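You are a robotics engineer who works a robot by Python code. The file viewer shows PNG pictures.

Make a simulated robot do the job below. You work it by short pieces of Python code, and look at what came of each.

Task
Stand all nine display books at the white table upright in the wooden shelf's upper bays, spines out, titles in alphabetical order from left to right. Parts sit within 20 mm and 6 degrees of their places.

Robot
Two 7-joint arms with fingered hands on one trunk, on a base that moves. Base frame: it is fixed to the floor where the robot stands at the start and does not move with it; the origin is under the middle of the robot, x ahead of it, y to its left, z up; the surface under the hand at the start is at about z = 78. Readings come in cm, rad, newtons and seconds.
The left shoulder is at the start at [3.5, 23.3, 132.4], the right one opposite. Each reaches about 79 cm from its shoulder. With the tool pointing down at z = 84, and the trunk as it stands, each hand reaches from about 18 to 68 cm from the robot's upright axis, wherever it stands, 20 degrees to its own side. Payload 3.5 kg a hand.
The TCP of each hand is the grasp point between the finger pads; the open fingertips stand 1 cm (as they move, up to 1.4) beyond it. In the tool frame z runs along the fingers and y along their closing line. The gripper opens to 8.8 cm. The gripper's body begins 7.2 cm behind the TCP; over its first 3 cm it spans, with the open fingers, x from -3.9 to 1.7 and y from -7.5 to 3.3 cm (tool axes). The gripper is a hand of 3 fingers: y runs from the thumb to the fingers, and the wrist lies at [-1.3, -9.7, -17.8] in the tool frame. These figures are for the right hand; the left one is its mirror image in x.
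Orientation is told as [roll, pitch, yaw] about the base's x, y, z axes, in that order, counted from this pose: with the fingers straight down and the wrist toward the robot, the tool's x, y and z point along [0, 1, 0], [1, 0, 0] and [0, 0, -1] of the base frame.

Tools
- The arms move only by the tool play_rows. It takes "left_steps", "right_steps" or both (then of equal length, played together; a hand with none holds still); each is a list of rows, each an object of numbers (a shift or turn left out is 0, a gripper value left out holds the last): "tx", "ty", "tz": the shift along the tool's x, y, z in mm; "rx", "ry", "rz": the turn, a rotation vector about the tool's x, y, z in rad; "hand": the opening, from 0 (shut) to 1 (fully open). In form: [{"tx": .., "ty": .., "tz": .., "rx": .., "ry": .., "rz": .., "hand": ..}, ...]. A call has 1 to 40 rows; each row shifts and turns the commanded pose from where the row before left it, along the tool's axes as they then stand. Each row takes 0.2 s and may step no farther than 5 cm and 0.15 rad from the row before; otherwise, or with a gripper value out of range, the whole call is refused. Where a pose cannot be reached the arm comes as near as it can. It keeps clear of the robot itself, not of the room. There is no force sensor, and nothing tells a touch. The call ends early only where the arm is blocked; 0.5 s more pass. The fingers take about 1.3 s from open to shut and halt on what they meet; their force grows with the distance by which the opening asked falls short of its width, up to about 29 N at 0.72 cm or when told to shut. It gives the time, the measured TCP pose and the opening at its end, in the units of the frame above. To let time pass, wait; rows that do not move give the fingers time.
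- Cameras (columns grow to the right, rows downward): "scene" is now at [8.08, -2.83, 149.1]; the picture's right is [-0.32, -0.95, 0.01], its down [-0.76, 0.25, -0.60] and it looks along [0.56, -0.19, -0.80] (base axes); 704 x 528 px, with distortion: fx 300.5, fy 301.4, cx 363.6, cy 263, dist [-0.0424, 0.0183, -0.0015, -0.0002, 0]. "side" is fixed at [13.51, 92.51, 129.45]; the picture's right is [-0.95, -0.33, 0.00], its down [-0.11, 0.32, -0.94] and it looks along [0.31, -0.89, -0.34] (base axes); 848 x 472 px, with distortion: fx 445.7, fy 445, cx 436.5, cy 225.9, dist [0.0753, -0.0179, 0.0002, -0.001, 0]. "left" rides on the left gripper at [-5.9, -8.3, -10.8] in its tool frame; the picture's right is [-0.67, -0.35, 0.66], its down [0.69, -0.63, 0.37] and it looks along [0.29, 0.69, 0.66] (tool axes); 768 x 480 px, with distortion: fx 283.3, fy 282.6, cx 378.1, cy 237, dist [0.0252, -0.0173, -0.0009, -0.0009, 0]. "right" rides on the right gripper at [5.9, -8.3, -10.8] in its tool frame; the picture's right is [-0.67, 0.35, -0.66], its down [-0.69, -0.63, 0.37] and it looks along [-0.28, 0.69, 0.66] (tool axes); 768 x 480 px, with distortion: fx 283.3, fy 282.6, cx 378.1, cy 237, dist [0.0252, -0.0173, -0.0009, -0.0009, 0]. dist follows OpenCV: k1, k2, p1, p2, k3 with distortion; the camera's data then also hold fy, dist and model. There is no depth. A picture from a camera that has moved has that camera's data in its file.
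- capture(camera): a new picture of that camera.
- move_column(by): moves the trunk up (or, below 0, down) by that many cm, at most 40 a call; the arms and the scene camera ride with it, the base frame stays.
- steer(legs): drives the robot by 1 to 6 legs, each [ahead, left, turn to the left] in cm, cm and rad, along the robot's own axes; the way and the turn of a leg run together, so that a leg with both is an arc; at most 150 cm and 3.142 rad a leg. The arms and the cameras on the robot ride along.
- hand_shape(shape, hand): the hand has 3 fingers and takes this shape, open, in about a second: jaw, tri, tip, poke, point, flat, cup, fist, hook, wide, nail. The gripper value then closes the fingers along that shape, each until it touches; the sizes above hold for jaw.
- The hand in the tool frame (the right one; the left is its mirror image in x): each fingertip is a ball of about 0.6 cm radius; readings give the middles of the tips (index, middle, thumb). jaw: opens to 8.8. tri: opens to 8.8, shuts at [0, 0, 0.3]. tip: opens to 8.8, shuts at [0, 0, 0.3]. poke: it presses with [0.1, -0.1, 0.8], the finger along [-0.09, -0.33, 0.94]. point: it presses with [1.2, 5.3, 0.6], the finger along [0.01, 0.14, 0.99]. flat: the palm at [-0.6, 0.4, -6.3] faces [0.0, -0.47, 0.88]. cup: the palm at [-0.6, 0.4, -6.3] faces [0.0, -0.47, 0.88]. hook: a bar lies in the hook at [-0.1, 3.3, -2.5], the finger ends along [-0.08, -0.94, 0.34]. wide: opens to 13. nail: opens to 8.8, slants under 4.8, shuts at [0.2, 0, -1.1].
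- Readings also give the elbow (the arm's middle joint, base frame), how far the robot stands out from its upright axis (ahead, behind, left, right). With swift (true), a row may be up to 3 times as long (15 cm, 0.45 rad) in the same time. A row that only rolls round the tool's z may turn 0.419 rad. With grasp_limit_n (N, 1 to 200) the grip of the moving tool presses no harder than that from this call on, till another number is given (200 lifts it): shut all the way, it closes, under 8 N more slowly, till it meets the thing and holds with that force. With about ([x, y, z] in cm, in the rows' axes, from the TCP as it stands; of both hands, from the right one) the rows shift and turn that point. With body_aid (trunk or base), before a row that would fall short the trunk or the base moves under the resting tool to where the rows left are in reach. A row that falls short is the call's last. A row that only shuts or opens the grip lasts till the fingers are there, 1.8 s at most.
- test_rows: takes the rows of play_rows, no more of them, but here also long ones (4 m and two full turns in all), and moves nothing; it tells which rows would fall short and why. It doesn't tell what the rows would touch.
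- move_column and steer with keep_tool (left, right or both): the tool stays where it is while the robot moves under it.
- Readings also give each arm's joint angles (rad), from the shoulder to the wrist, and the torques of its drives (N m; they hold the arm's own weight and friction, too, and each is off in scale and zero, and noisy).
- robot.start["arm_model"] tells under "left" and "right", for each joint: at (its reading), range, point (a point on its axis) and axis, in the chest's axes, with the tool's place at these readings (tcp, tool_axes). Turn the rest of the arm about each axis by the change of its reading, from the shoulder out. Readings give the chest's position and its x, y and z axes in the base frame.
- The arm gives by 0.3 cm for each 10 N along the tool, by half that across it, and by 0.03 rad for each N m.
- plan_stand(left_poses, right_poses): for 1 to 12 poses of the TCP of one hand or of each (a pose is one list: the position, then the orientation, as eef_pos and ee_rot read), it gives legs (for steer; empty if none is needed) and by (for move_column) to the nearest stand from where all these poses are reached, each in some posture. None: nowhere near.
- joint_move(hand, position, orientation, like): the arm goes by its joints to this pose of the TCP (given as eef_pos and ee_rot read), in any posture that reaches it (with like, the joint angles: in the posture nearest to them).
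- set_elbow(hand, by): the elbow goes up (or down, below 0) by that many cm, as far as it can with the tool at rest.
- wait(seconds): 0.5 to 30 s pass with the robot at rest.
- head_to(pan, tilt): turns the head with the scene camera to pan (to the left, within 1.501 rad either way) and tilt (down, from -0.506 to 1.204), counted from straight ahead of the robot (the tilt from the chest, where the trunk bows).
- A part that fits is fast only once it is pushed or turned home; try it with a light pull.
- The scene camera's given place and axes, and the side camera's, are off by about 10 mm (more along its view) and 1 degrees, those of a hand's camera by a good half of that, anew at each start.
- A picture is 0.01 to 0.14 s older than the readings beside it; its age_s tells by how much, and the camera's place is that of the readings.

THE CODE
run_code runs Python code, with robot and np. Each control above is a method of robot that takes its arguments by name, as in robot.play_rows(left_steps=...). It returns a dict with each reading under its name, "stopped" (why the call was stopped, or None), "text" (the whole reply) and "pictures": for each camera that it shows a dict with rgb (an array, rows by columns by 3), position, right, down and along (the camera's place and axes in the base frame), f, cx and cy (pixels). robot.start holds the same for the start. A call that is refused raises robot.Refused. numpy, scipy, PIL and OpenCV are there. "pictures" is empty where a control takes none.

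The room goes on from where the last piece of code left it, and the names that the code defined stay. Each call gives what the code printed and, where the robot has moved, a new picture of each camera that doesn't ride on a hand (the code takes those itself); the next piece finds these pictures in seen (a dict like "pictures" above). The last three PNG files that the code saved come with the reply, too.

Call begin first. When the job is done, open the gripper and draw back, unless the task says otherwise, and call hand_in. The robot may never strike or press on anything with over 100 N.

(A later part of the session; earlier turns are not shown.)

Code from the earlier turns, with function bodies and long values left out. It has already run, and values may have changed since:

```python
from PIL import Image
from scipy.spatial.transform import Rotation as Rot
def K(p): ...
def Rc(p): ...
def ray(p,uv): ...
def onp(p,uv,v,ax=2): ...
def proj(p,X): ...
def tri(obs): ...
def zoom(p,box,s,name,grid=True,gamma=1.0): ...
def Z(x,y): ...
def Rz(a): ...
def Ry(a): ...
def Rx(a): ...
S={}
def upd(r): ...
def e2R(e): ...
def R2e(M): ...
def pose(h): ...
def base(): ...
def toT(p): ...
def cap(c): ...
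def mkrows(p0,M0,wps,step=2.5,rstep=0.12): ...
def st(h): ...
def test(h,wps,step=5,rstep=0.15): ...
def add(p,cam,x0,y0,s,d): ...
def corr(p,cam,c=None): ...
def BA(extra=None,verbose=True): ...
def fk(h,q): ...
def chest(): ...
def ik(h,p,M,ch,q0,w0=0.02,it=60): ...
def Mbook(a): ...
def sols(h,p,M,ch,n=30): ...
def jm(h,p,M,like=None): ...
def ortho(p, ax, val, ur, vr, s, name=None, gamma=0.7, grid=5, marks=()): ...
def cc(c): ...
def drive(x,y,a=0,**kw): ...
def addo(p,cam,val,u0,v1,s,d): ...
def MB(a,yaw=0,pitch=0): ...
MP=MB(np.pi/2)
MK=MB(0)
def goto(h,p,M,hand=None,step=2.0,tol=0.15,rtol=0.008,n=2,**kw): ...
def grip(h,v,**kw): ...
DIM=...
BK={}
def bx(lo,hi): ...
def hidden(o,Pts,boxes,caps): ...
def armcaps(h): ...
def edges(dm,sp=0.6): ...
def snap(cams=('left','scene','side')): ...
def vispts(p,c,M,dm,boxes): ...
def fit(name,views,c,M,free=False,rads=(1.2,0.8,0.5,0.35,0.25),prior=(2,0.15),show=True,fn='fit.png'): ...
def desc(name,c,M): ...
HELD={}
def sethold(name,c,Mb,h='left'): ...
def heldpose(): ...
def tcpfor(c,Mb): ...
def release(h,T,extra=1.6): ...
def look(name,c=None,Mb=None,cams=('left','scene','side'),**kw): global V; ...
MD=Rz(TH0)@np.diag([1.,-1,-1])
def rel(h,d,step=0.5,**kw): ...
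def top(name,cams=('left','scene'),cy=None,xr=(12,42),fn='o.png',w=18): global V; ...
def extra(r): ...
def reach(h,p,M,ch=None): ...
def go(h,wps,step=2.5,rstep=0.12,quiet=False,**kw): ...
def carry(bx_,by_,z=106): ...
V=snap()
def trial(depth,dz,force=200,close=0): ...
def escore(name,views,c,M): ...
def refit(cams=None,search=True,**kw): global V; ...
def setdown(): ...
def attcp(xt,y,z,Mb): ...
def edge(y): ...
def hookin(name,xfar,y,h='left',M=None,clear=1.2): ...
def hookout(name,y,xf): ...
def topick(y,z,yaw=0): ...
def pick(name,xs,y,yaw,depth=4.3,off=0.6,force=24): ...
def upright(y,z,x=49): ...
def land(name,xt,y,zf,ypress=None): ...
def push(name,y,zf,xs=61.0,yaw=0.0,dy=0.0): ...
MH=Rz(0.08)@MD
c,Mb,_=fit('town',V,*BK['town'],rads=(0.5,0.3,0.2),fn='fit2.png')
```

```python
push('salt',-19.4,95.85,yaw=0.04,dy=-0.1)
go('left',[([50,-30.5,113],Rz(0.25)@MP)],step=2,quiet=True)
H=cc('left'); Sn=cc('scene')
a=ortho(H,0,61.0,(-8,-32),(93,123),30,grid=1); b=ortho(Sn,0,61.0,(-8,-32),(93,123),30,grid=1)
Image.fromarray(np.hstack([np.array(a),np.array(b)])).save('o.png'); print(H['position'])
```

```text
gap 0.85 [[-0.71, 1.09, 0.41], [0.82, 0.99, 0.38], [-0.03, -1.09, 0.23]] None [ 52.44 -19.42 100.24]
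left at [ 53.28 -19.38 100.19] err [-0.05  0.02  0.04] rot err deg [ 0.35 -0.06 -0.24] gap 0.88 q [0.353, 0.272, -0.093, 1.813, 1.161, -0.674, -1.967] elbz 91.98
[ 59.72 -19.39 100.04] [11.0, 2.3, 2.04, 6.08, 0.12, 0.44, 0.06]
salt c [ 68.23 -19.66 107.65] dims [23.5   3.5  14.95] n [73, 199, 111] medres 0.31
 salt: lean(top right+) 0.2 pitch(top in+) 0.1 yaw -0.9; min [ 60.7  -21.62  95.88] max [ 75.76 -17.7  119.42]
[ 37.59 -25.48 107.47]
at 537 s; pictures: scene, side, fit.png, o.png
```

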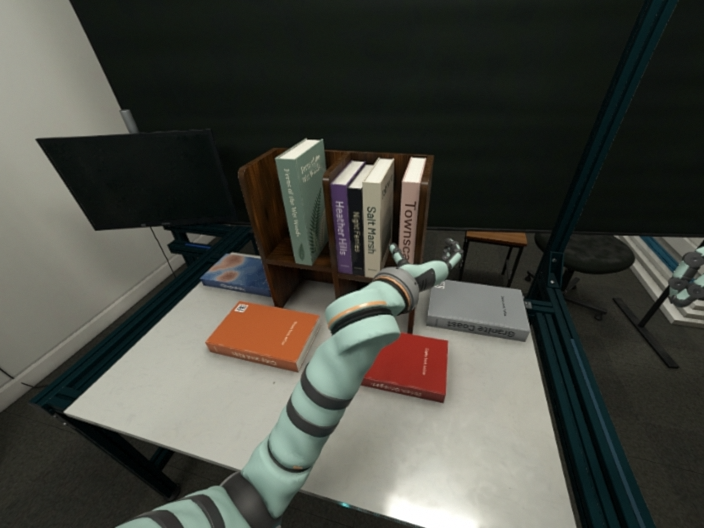

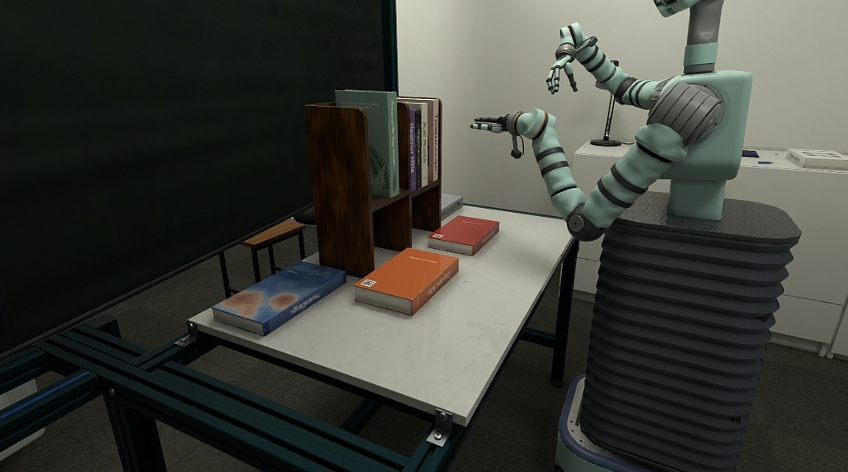

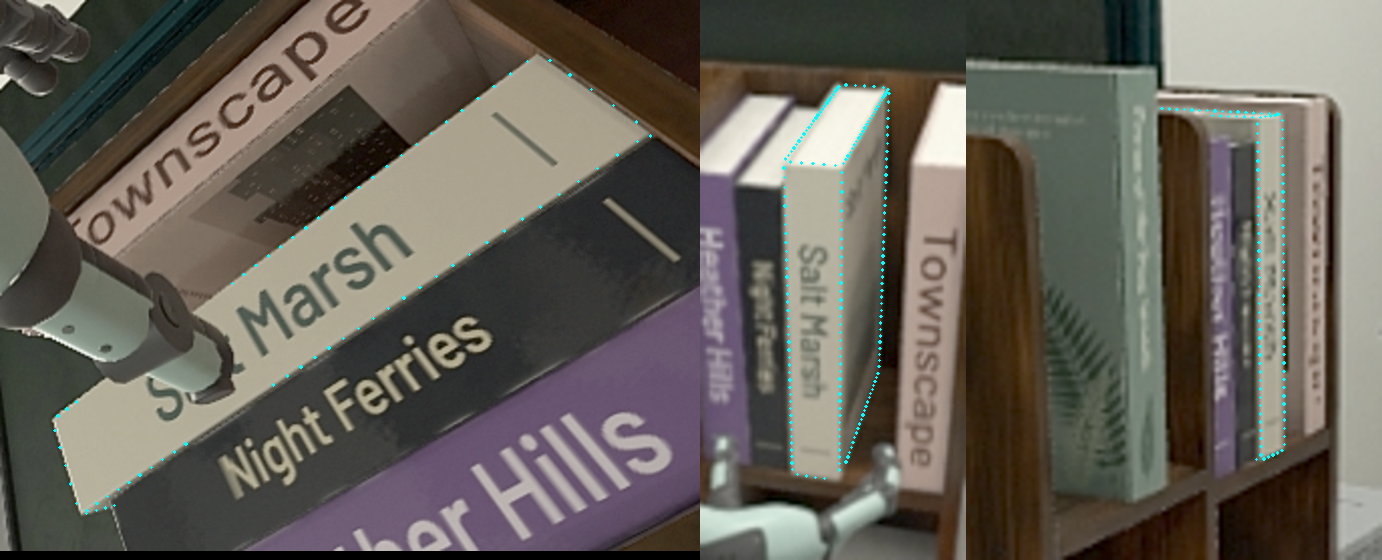

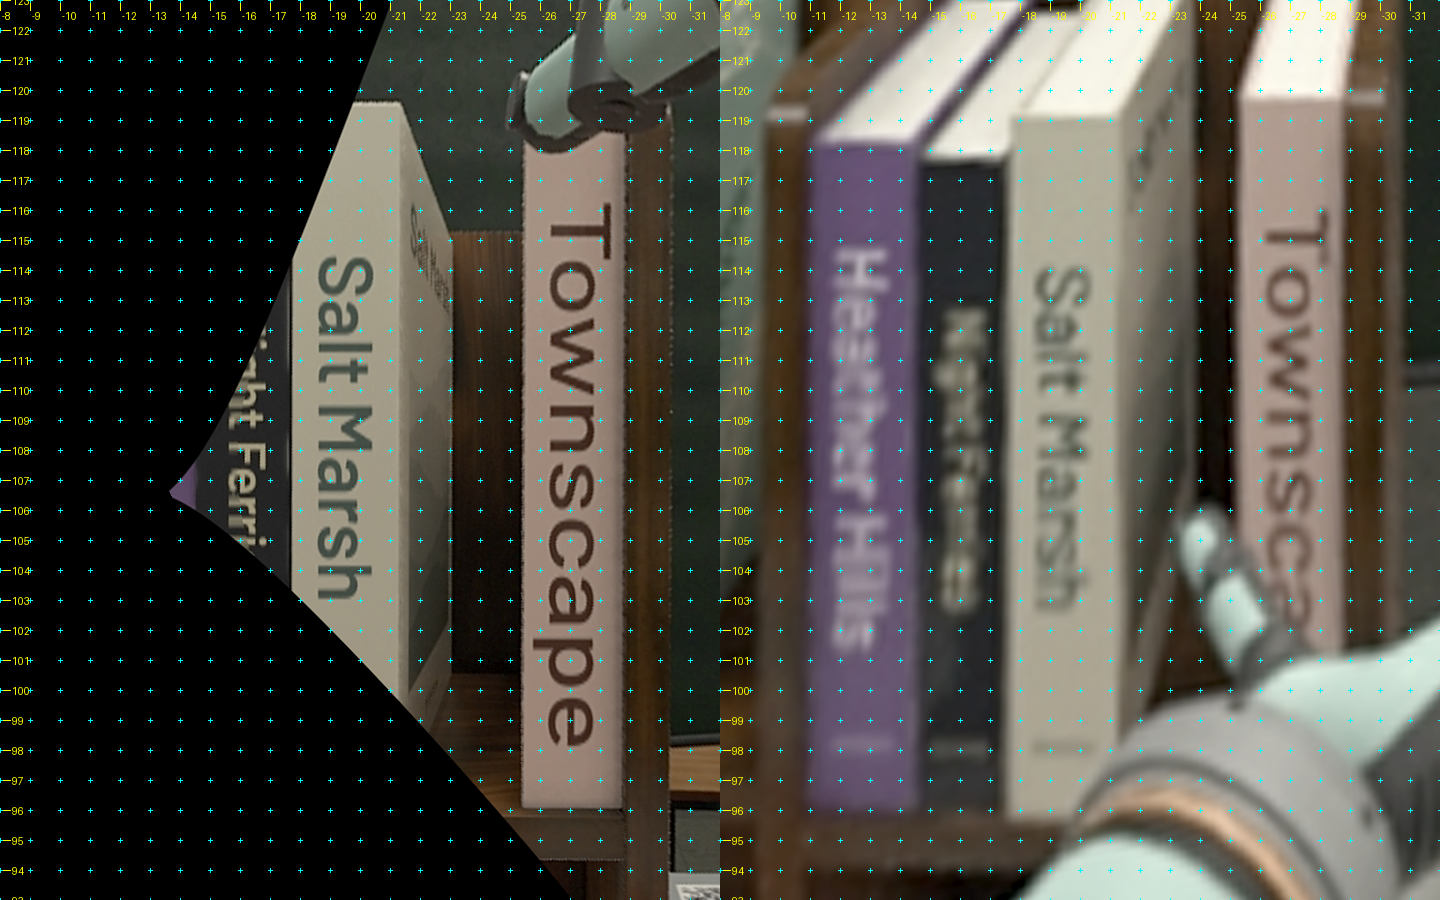

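```python
DIM['salt']=[23.5,3.55,14.95]; BK['salt']=(np.array([68.3,-19.55,107.62]),MP); BK['town']=(np.array([68.25,-27.05,107.87]),MP)
go('left',[([44,-22,110],MP)],step=3,quiet=True)
upd(robot.head_to(pan=0.25,tilt=0.7))
MT=Ry(-0.56)@Rz(0.08)@MD
go('left',[([46,-22,99],MT,0.95)],step=2.5,rstep=0.1)
r=upd(robot.move_column(by=-6)); print(extra(r),chest()); st('left')
drive(-4.5,-39); st('left')
print(reach('left',[61,-27.7,80.8],MT))
top('brick',xr=(38,66))
```

```text
left p [ 46.14 -21.95  98.88] x [0.84 0.07 0.53] y [ 0.06 -1.    0.04] z [ 0.53 -0.   -0.85] gap 8.11 q [0.702, 0.709, -0.401, 1.916, 1.482, -1.41, -0.459] elb [ 17.15   5.51 102.54]
 (array([ -4.11, -34.96, 113.64]), array([[ 0.99, -0.  ,  0.16],
       [ 0.  ,  1.  ,  0.  ],
       [-0.16,  0.  ,  0.99]]))
left p [ 45.99 -21.85  93.02] x [0.84 0.07 0.54] y [ 0.06 -1.    0.03] z [ 0.54  0.01 -0.84] gap 8.11 q [0.911, 1.031, -0.703, 2.032, 1.454, -1.065, -0.337] elb [ 19.53  10.36 104.02]
base [ -4.94 -39.28  -0.  ]
left p [ 47.41 -26.6   92.88] x [0.84 0.07 0.53] y [ 0.06 -1.    0.03] z [ 0.53  0.   -0.85] gap 8.11 q [0.911, 1.028, -0.705, 2.026, 1.456, -1.066, -0.34] elb [ 21.11   5.68 103.74]
(array([ 1.02,  0.61, -0.78,  1.16,  1.62, -0.86, -1.07]), np.float64(1.298174997221773e-05), array([26.73, -4.57, 98.86]))
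at 545 s; pictures: scene, side, o.png
```

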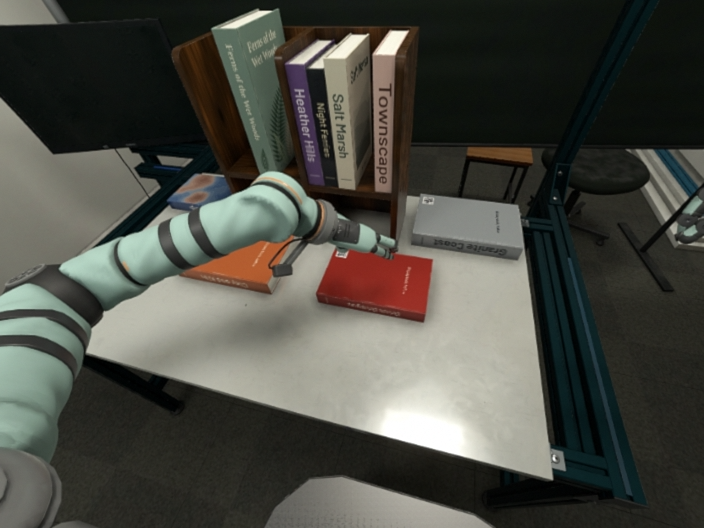

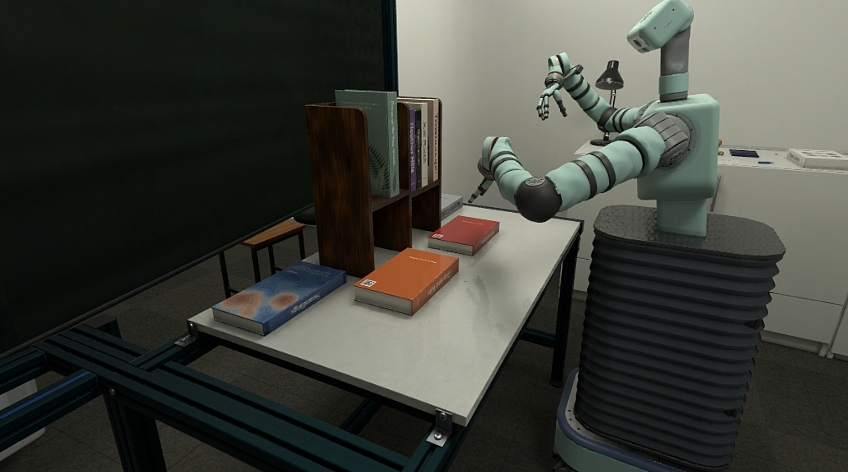

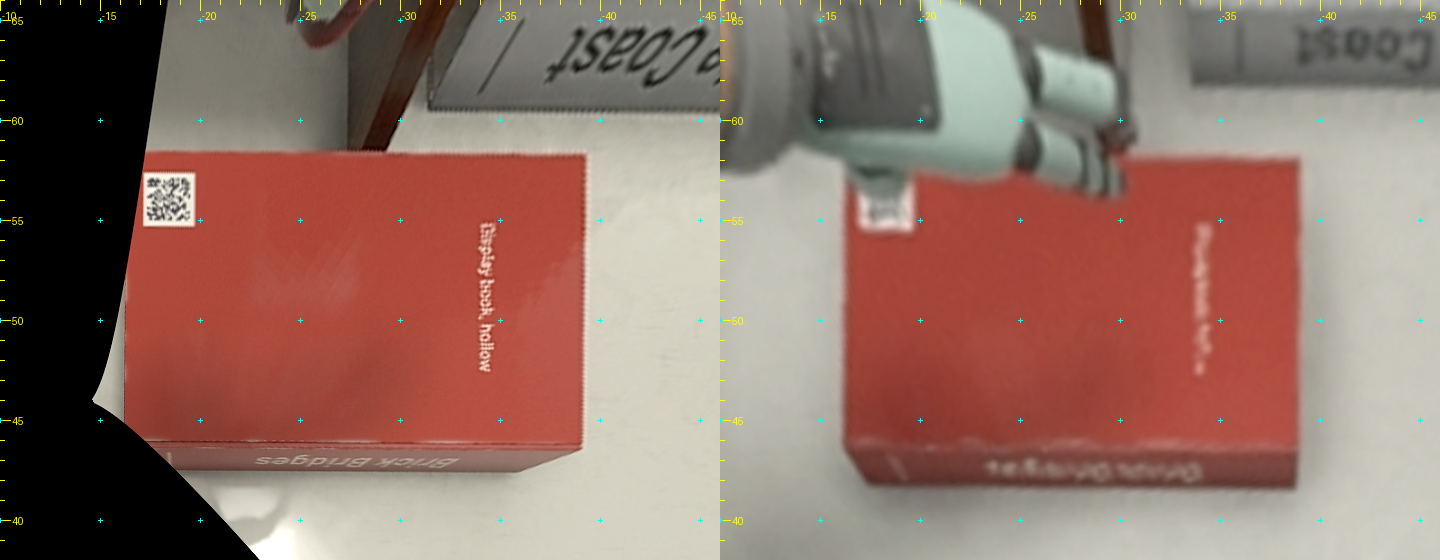

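```python
DIM['brick']=[22.85,3.35,14.65]
def tilthook(xfar,ztop,y):
    p=np.array([xfar,y,ztop])+1.4*np.array([.847,0,.531])+1.5*np.array([.531,0,-.847])+[0.45,0,0]
    a=p-5*np.array([.531,0,-.847])
    go('left',[(a+[-3,0,2.5],MT)],step=2,quiet=True); goto('left',a,MT,step=1); goto('left',p,MT,step=0.6,n=1)
    print(S['left_fingertips'],S['left_joint torques'])
    return p
pT=tilthook(58.3,81.4,-28.3)
H=cc('left'); Image.fromarray((255*(H['rgb']/255.)**.6).astype(np.uint8)).save('l.png')
zoom(cc('side'),(380,150,520,270),7,'z.png',gamma=.6)
```

```text
left at [ 58.05 -28.16  85.08] err [-0.02  0.14 -0.03] rot err deg [-0.22  0.03 -0.11] gap 8.11 q [0.997, 0.726, -0.775, 1.433, 1.525, -0.929, -0.805] elbz 100.03
left at [ 60.73 -28.29  80.87] err [-0.    0.01 -0.  ] rot err deg [-0.22  0.03 -0.11] gap 8.11 q [1.007, 0.606, -0.766, 1.185, 1.581, -0.871, -1.035] elbz 98.7
[[-0.72, 4.6, 0.36], [0.73, 4.81, 0.31], [-0.01, -4.78, 0.18]] [13.95, 2.96, 4.6, 3.69, 0.2, 0.29, 0.06]
at 551 s; pictures: scene, side, l.png, z.png
```

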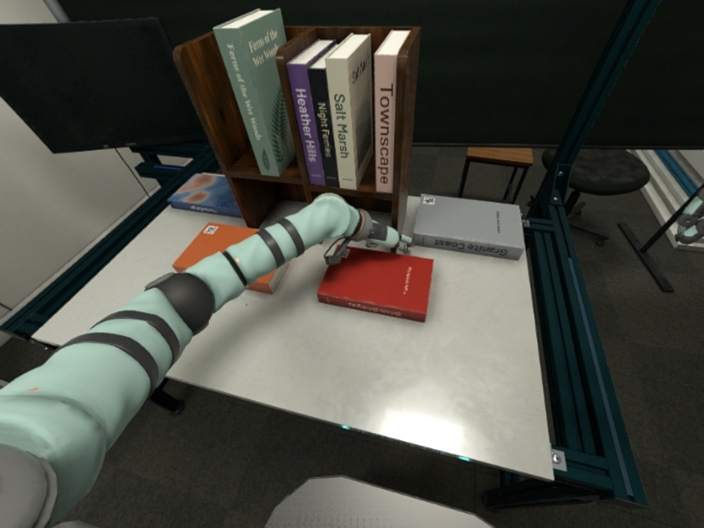

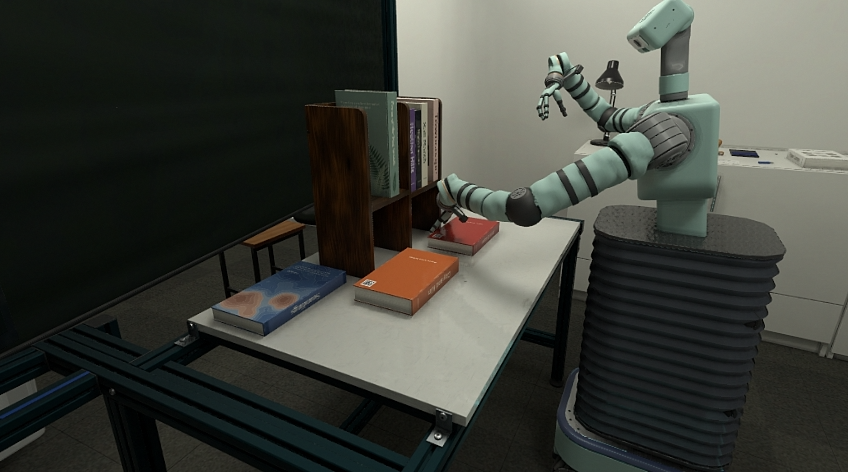

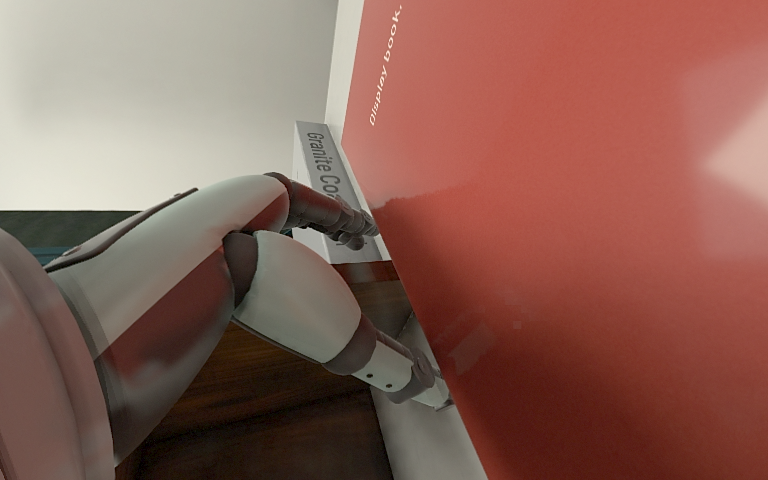

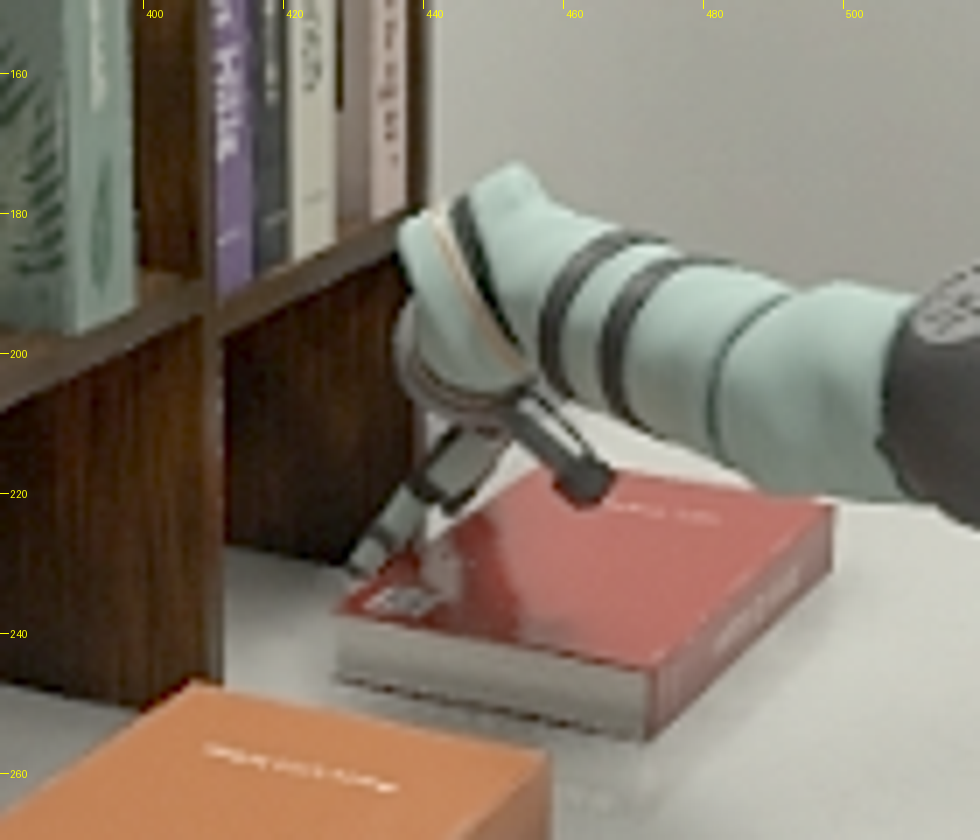

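```python
go('left',[(pT+[-0.8,0,-0.5],MT),(pT+[-7,0,-0.5],MT)],step=0.5)
print(S['left_fingertips'],S['left_joint torques'])
top('brick',xr=(32,62))
```

```text
left p [ 53.68 -28.46  80.33] x [0.85 0.07 0.53] y [ 0.06 -1.    0.03] z [ 0.53  0.   -0.85] gap 7.58 q [0.855, 0.738, -0.794, 1.564, 1.361, -0.859, -0.738] elb [22.73 -0.03 97.4 ]
[[-0.7, 4.79, 0.33], [0.73, 4.81, 0.31], [-0.1, -4.25, 0.24]] [11.52, 2.82, 4.36, 3.73, 0.27, 0.17, 0.07]
at 555 s; pictures: scene, side, o.png
```

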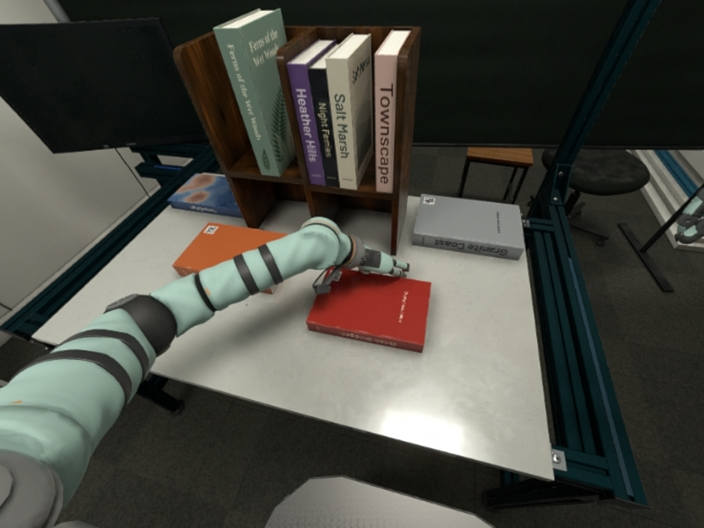

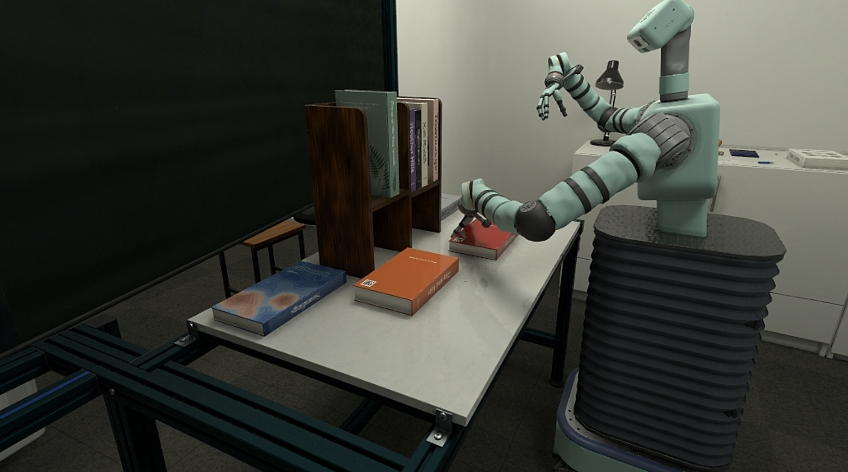

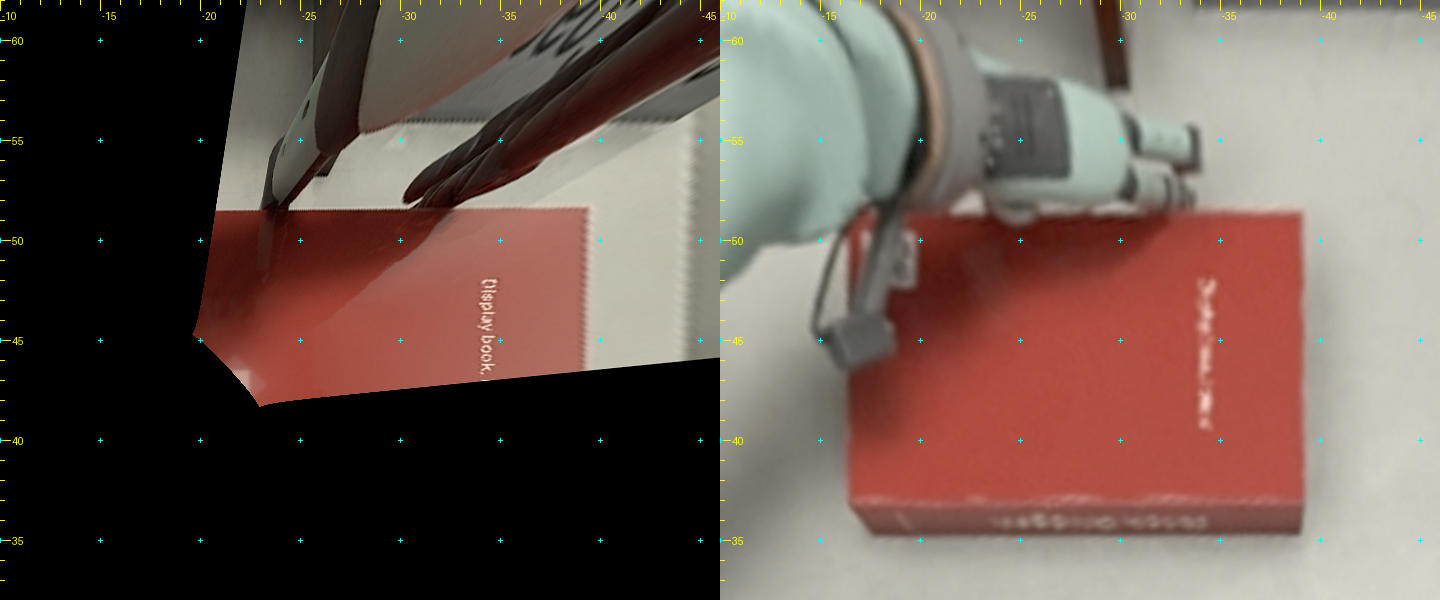

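```python
go('left',[([42,-28.3,80.37],MT)],step=0.7)
rel('left',[1,0,0.3],quiet=True); rel('left',[1,0,8],step=1.5,quiet=True)
go('left',[([46,-27,94],MT,0.95)],step=2.5,quiet=True)
BK['brick']=(np.array([32.55,-27.7,79.72]),MK)
drive(-4.5,-5); st('left')
top('clay',xr=(38,66))
```

```text
left p [ 41.92 -28.33  80.48] x [0.85 0.08 0.53] y [ 0.07 -1.    0.04] z [ 0.53  0.   -0.85] gap 7.78 q [0.59, 0.867, -0.757, 2.053, 1.044, -0.937, -0.367] elb [15.75  4.66 95.21]
base [-4.58 -5.51  0.01]
left p [45.85  7.21 93.81] x [0.84 0.08 0.54] y [ 0.07 -1.    0.04] z [ 0.54  0.01 -0.84] gap 8.17 q [0.881, 1.03, -0.658, 2.103, 1.443, -1.122, -0.272] elb [ 20.56  39.98 103.58]
at 567 s; pictures: scene, side, o.png
```

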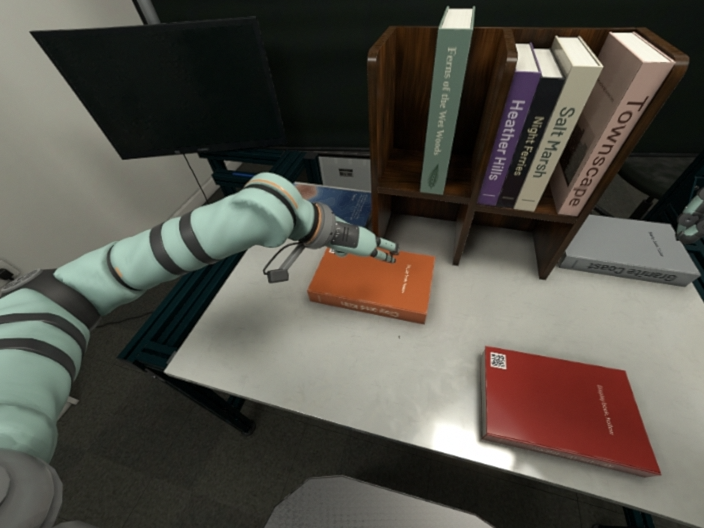

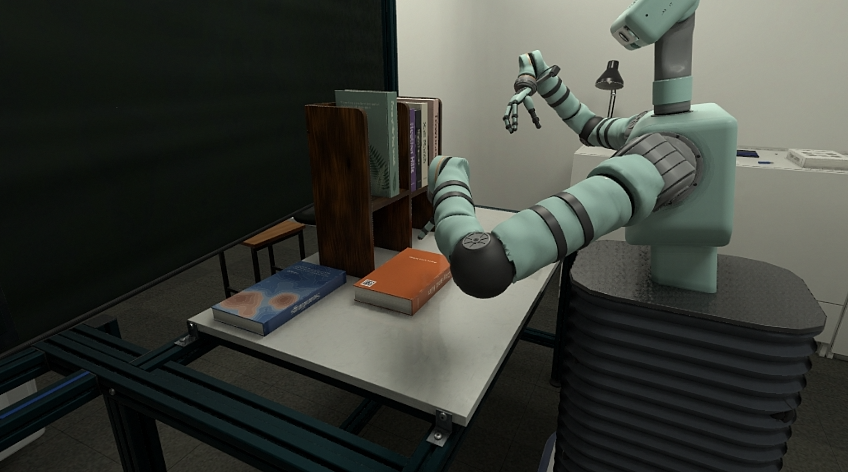

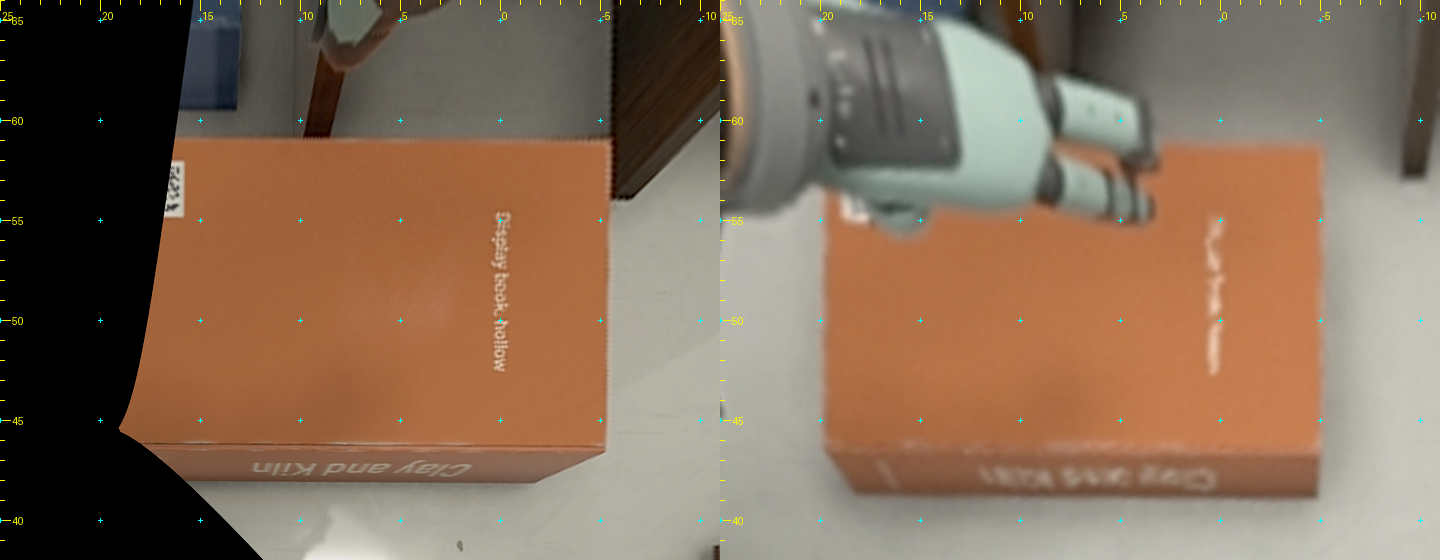

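```python
DIM['clay']=[24.85,3.95,15.3]
MT40=Ry(-0.70)@Rz(0.08)@MD
zt=np.array([.644,0,-.765]); xt=np.array([.765,0,.644])
p=np.array([58.9,7.8,82.0])+1.4*xt+1.5*zt+[0.4,0,0]; a=p-5*zt; print(p)
go('left',[(a+[-3,0,2.5],MT40)],step=2,quiet=True); goto('left',a,MT40,step=1); goto('left',p,MT40,step=0.6,n=1)
print(S['left_fingertips'],S['left_joint torques'])
zoom(cc('side'),(330,180,480,320),6,'z.png',gamma=.6)
go('left',[(p+[-1.0,0,-0.4],MT40),(p+[-3,0,-0.5],MT40),(p+[-5.5,0,-0.8],MT)],step=0.5,rstep=0.03)
print(S['left_fingertips'],S['left_joint torques'])
top('clay',xr=(32,62))
```

```text
[61.34  7.8  81.75]
left at [58.21  7.75 85.52] err [ 0.09 -0.05 -0.06] rot err deg [ 0.13  0.33 -0.01] gap 8.17 q [0.908, 0.766, -0.719, 1.527, 1.41, -0.836, -0.876] elbz 99.02
left at [61.3   7.76 81.59] err [-0.04 -0.04 -0.16] rot err deg [-0.18 -0.26 -0.04] gap 8.17 q [0.93, 0.651, -0.723, 1.276, 1.504, -0.757, -1.141] elbz 97.57
[[-0.7, 4.79, 0.33], [0.73, 4.81, 0.31], [0.03, -4.92, 0.2]] [12.77, 3.78, 4.71, 4.18, 0.11, 0.38, 0.11]
left p [55.88  7.77 81.1 ] x [0.85 0.07 0.53] y [ 0.06 -1.    0.04] z [ 0.53 -0.   -0.85] gap 7.64 q [0.883, 0.747, -0.761, 1.478, 1.497, -0.876, -0.876] elb [23.05 33.85 97.82]
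[[-0.78, 4.66, 0.33], [0.73, 4.81, 0.31], [-0.17, -4.47, 0.24]] [11.21, 4.08, 4.71, 4.15, 0.15, 0.24, 0.12]
at 577 s; pictures: scene, side, z.png, o.png
```

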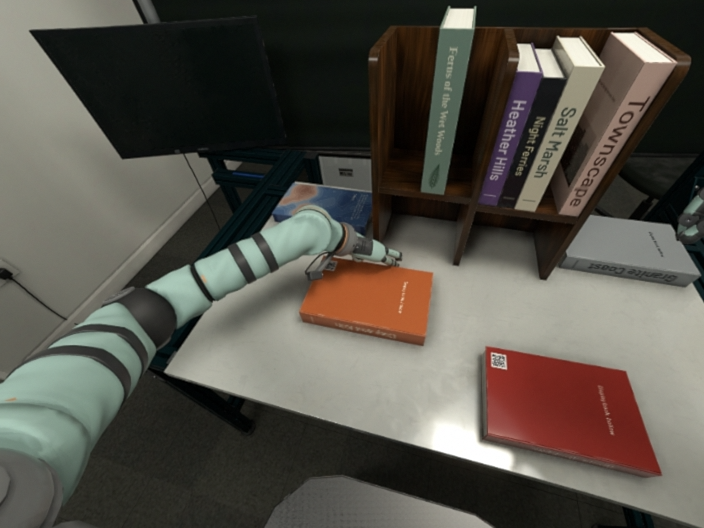

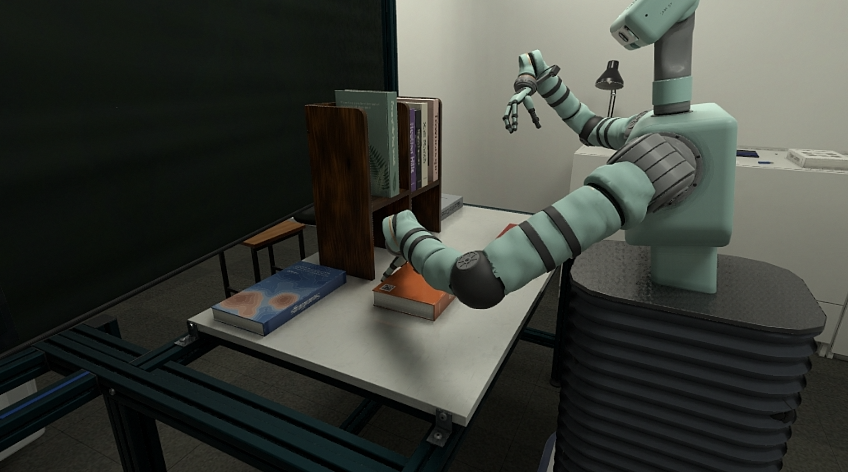

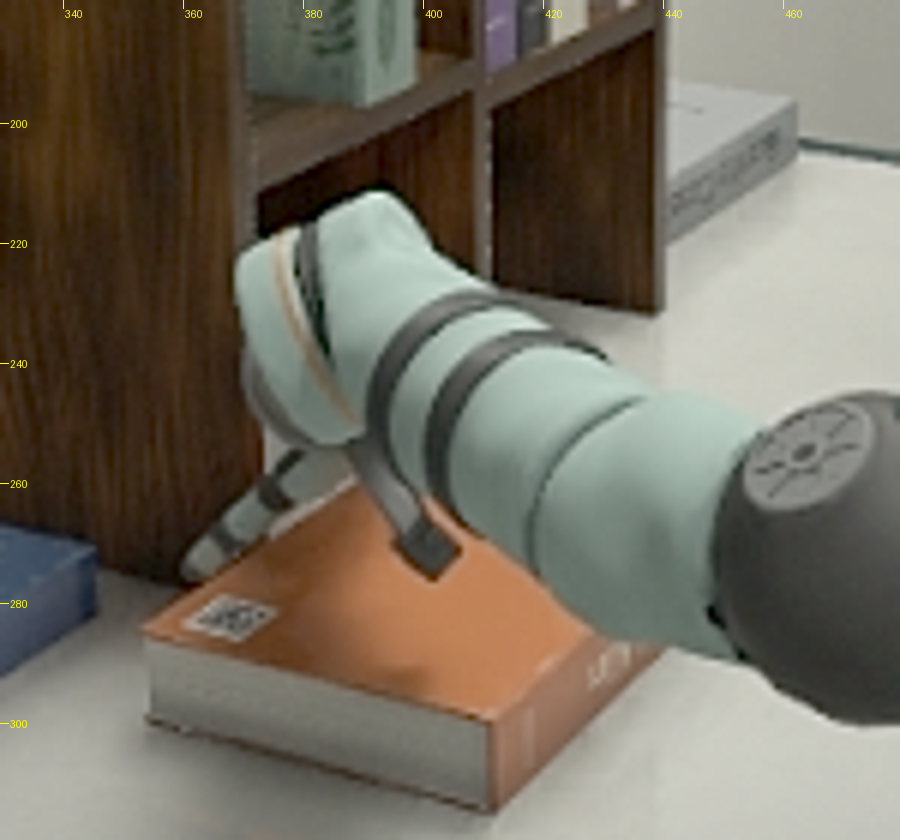

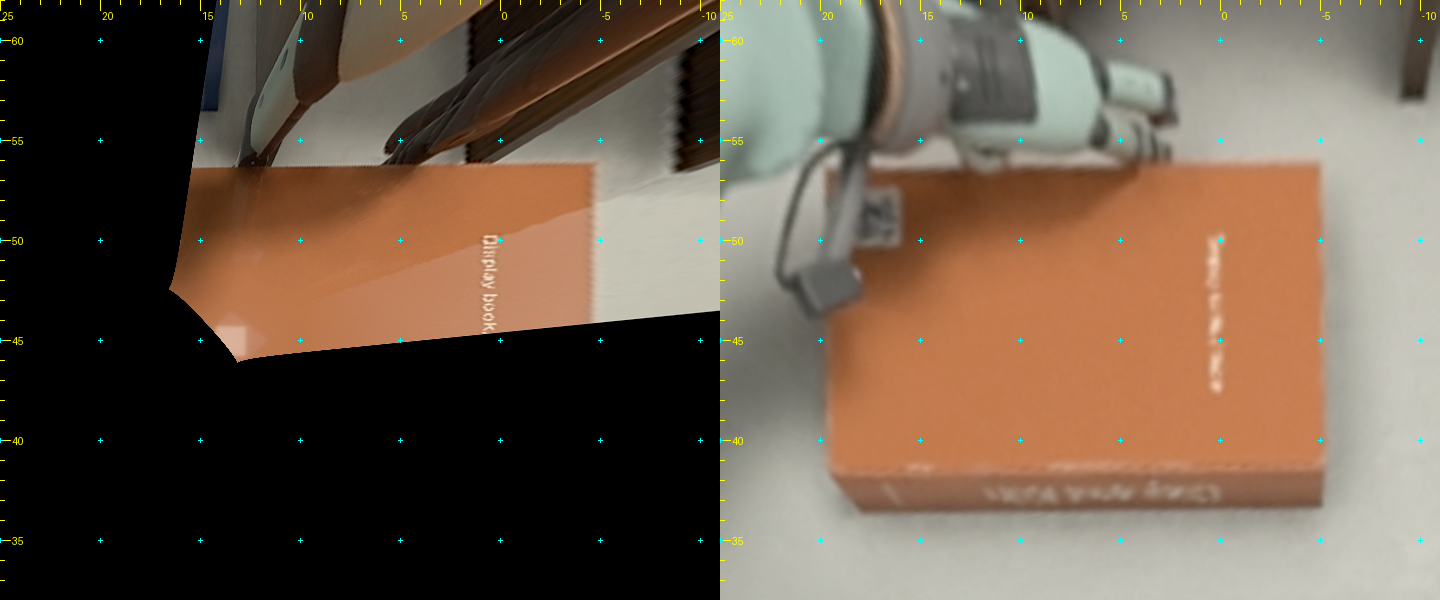

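```python
go('left',[([42,7.8,81.0],MT)],step=0.7)
rel('left',[1,0,0.3],quiet=True); rel('left',[1,0,8],step=1.5,quiet=True)
go('left',[([44,8,94],MT,0.95)],step=2.5,quiet=True)
BK['clay']=(np.array([32.2,7.3,80.0]),MK)
r=upd(robot.move_column(by=6)); print(extra(r),chest())
drive(-12,-41)
upd(robot.head_to(pan=0.25,tilt=0.85))
go('left',[([35,-22,100],MH,0.95)],step=3,rstep=0.1)
top('brick',xr=(17,47))
```

```text
left p [41.86  7.89 80.77] x [0.85 0.07 0.53] y [ 0.06 -1.    0.04] z [ 0.53 -0.   -0.85] gap 8.13 q [0.557, 0.925, -0.71, 2.065, 1.138, -0.913, -0.466] elb [14.34 39.89 96.18]
 (array([ -4.44,  -5.9 , 119.69]), array([[ 1.  , -0.01,  0.09],
       [ 0.01,  1.  ,  0.  ],
       [-0.09,  0.  ,  1.  ]]))
base [-11.97 -41.41  -0.  ]
left p [ 35.11 -21.98  99.9 ] x [ 1.    0.07 -0.  ] y [ 0.07 -1.    0.  ] z [-0. -0. -1.] gap 8.43 q [1.098, 1.189, -0.932, 1.738, 2.32, -1.339, -0.464] elb [ 12.44   5.72 117.67]
at 592 s; pictures: scene, side, o.png
```

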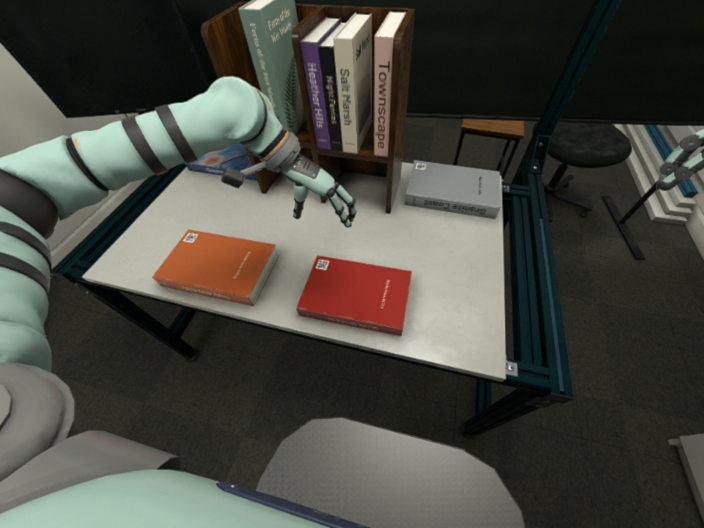

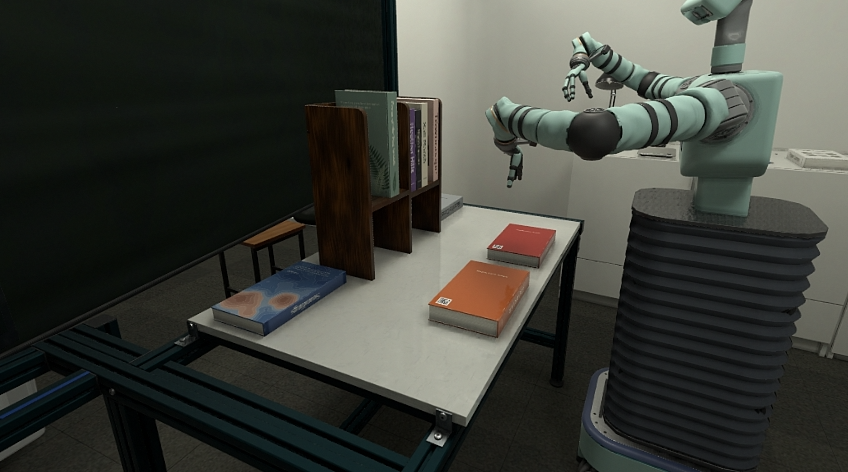

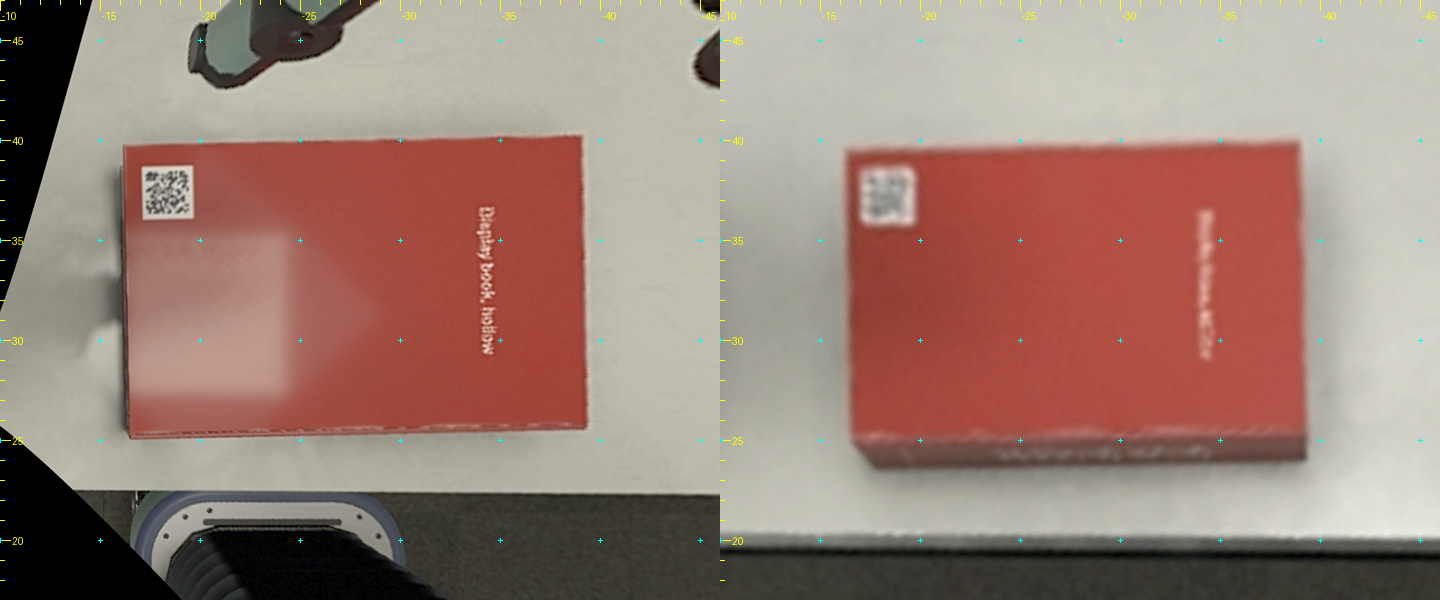

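```python
MH=Rz(0.075)@MD
hookin('brick',40.0,-27.7)
hookout('brick',-27.7,31.9)
BK['brick']=(np.array([23.3,-27.7,79.72]),MK)
topick(-28.4,79.72)
H=cc('left'); ortho(H,0,16.0,(-13,-43),(72,88),36,'l.png',grid=1,gamma=.7)
look('brick',rads=(0.6,0.4,0.25),show=False);
```

```text
left at [ 42.49 -27.83  84.54] err [-0.01 -0.13  0.04] rot err deg [ 0.29 -0.09  0.27] gap 8.43 q [1.037, 0.702, -0.993, 1.15, 2.107, -1.25, -0.766] elbz 108.31
left at [ 42.59 -27.63  79.91] err [0.09 0.07 0.01] rot err deg [ 0.23 -0.04  0.1 ] gap 8.43 q [0.988, 0.613, -0.977, 1.002, 2.079, -1.222, -0.895] elbz 105.64
end [ 31.82 -27.58  79.96]
base [-36.13 -44.21   0.  ]
left at [ 12.56 -28.49  79.73] err [ 0.06 -0.09  0.01] rot err deg [0.22 0.02 0.25] gap 6.7 q [0.826, 0.744, -1.524, 1.819, 0.216, -1.435, -0.911] elbz 102.81
brick c [ 23.12 -27.75  79.66] dims [22.85  3.35 14.65] n [134, 191, 201] medres 0.28
 brick: lean(top right+) 90.0 pitch(top in+) -0.2 yaw 0.3; min [ 15.78 -39.18  77.98] max [ 30.45 -16.32  81.34]
at 617 s; pictures: scene, side, o.png, l.png
```

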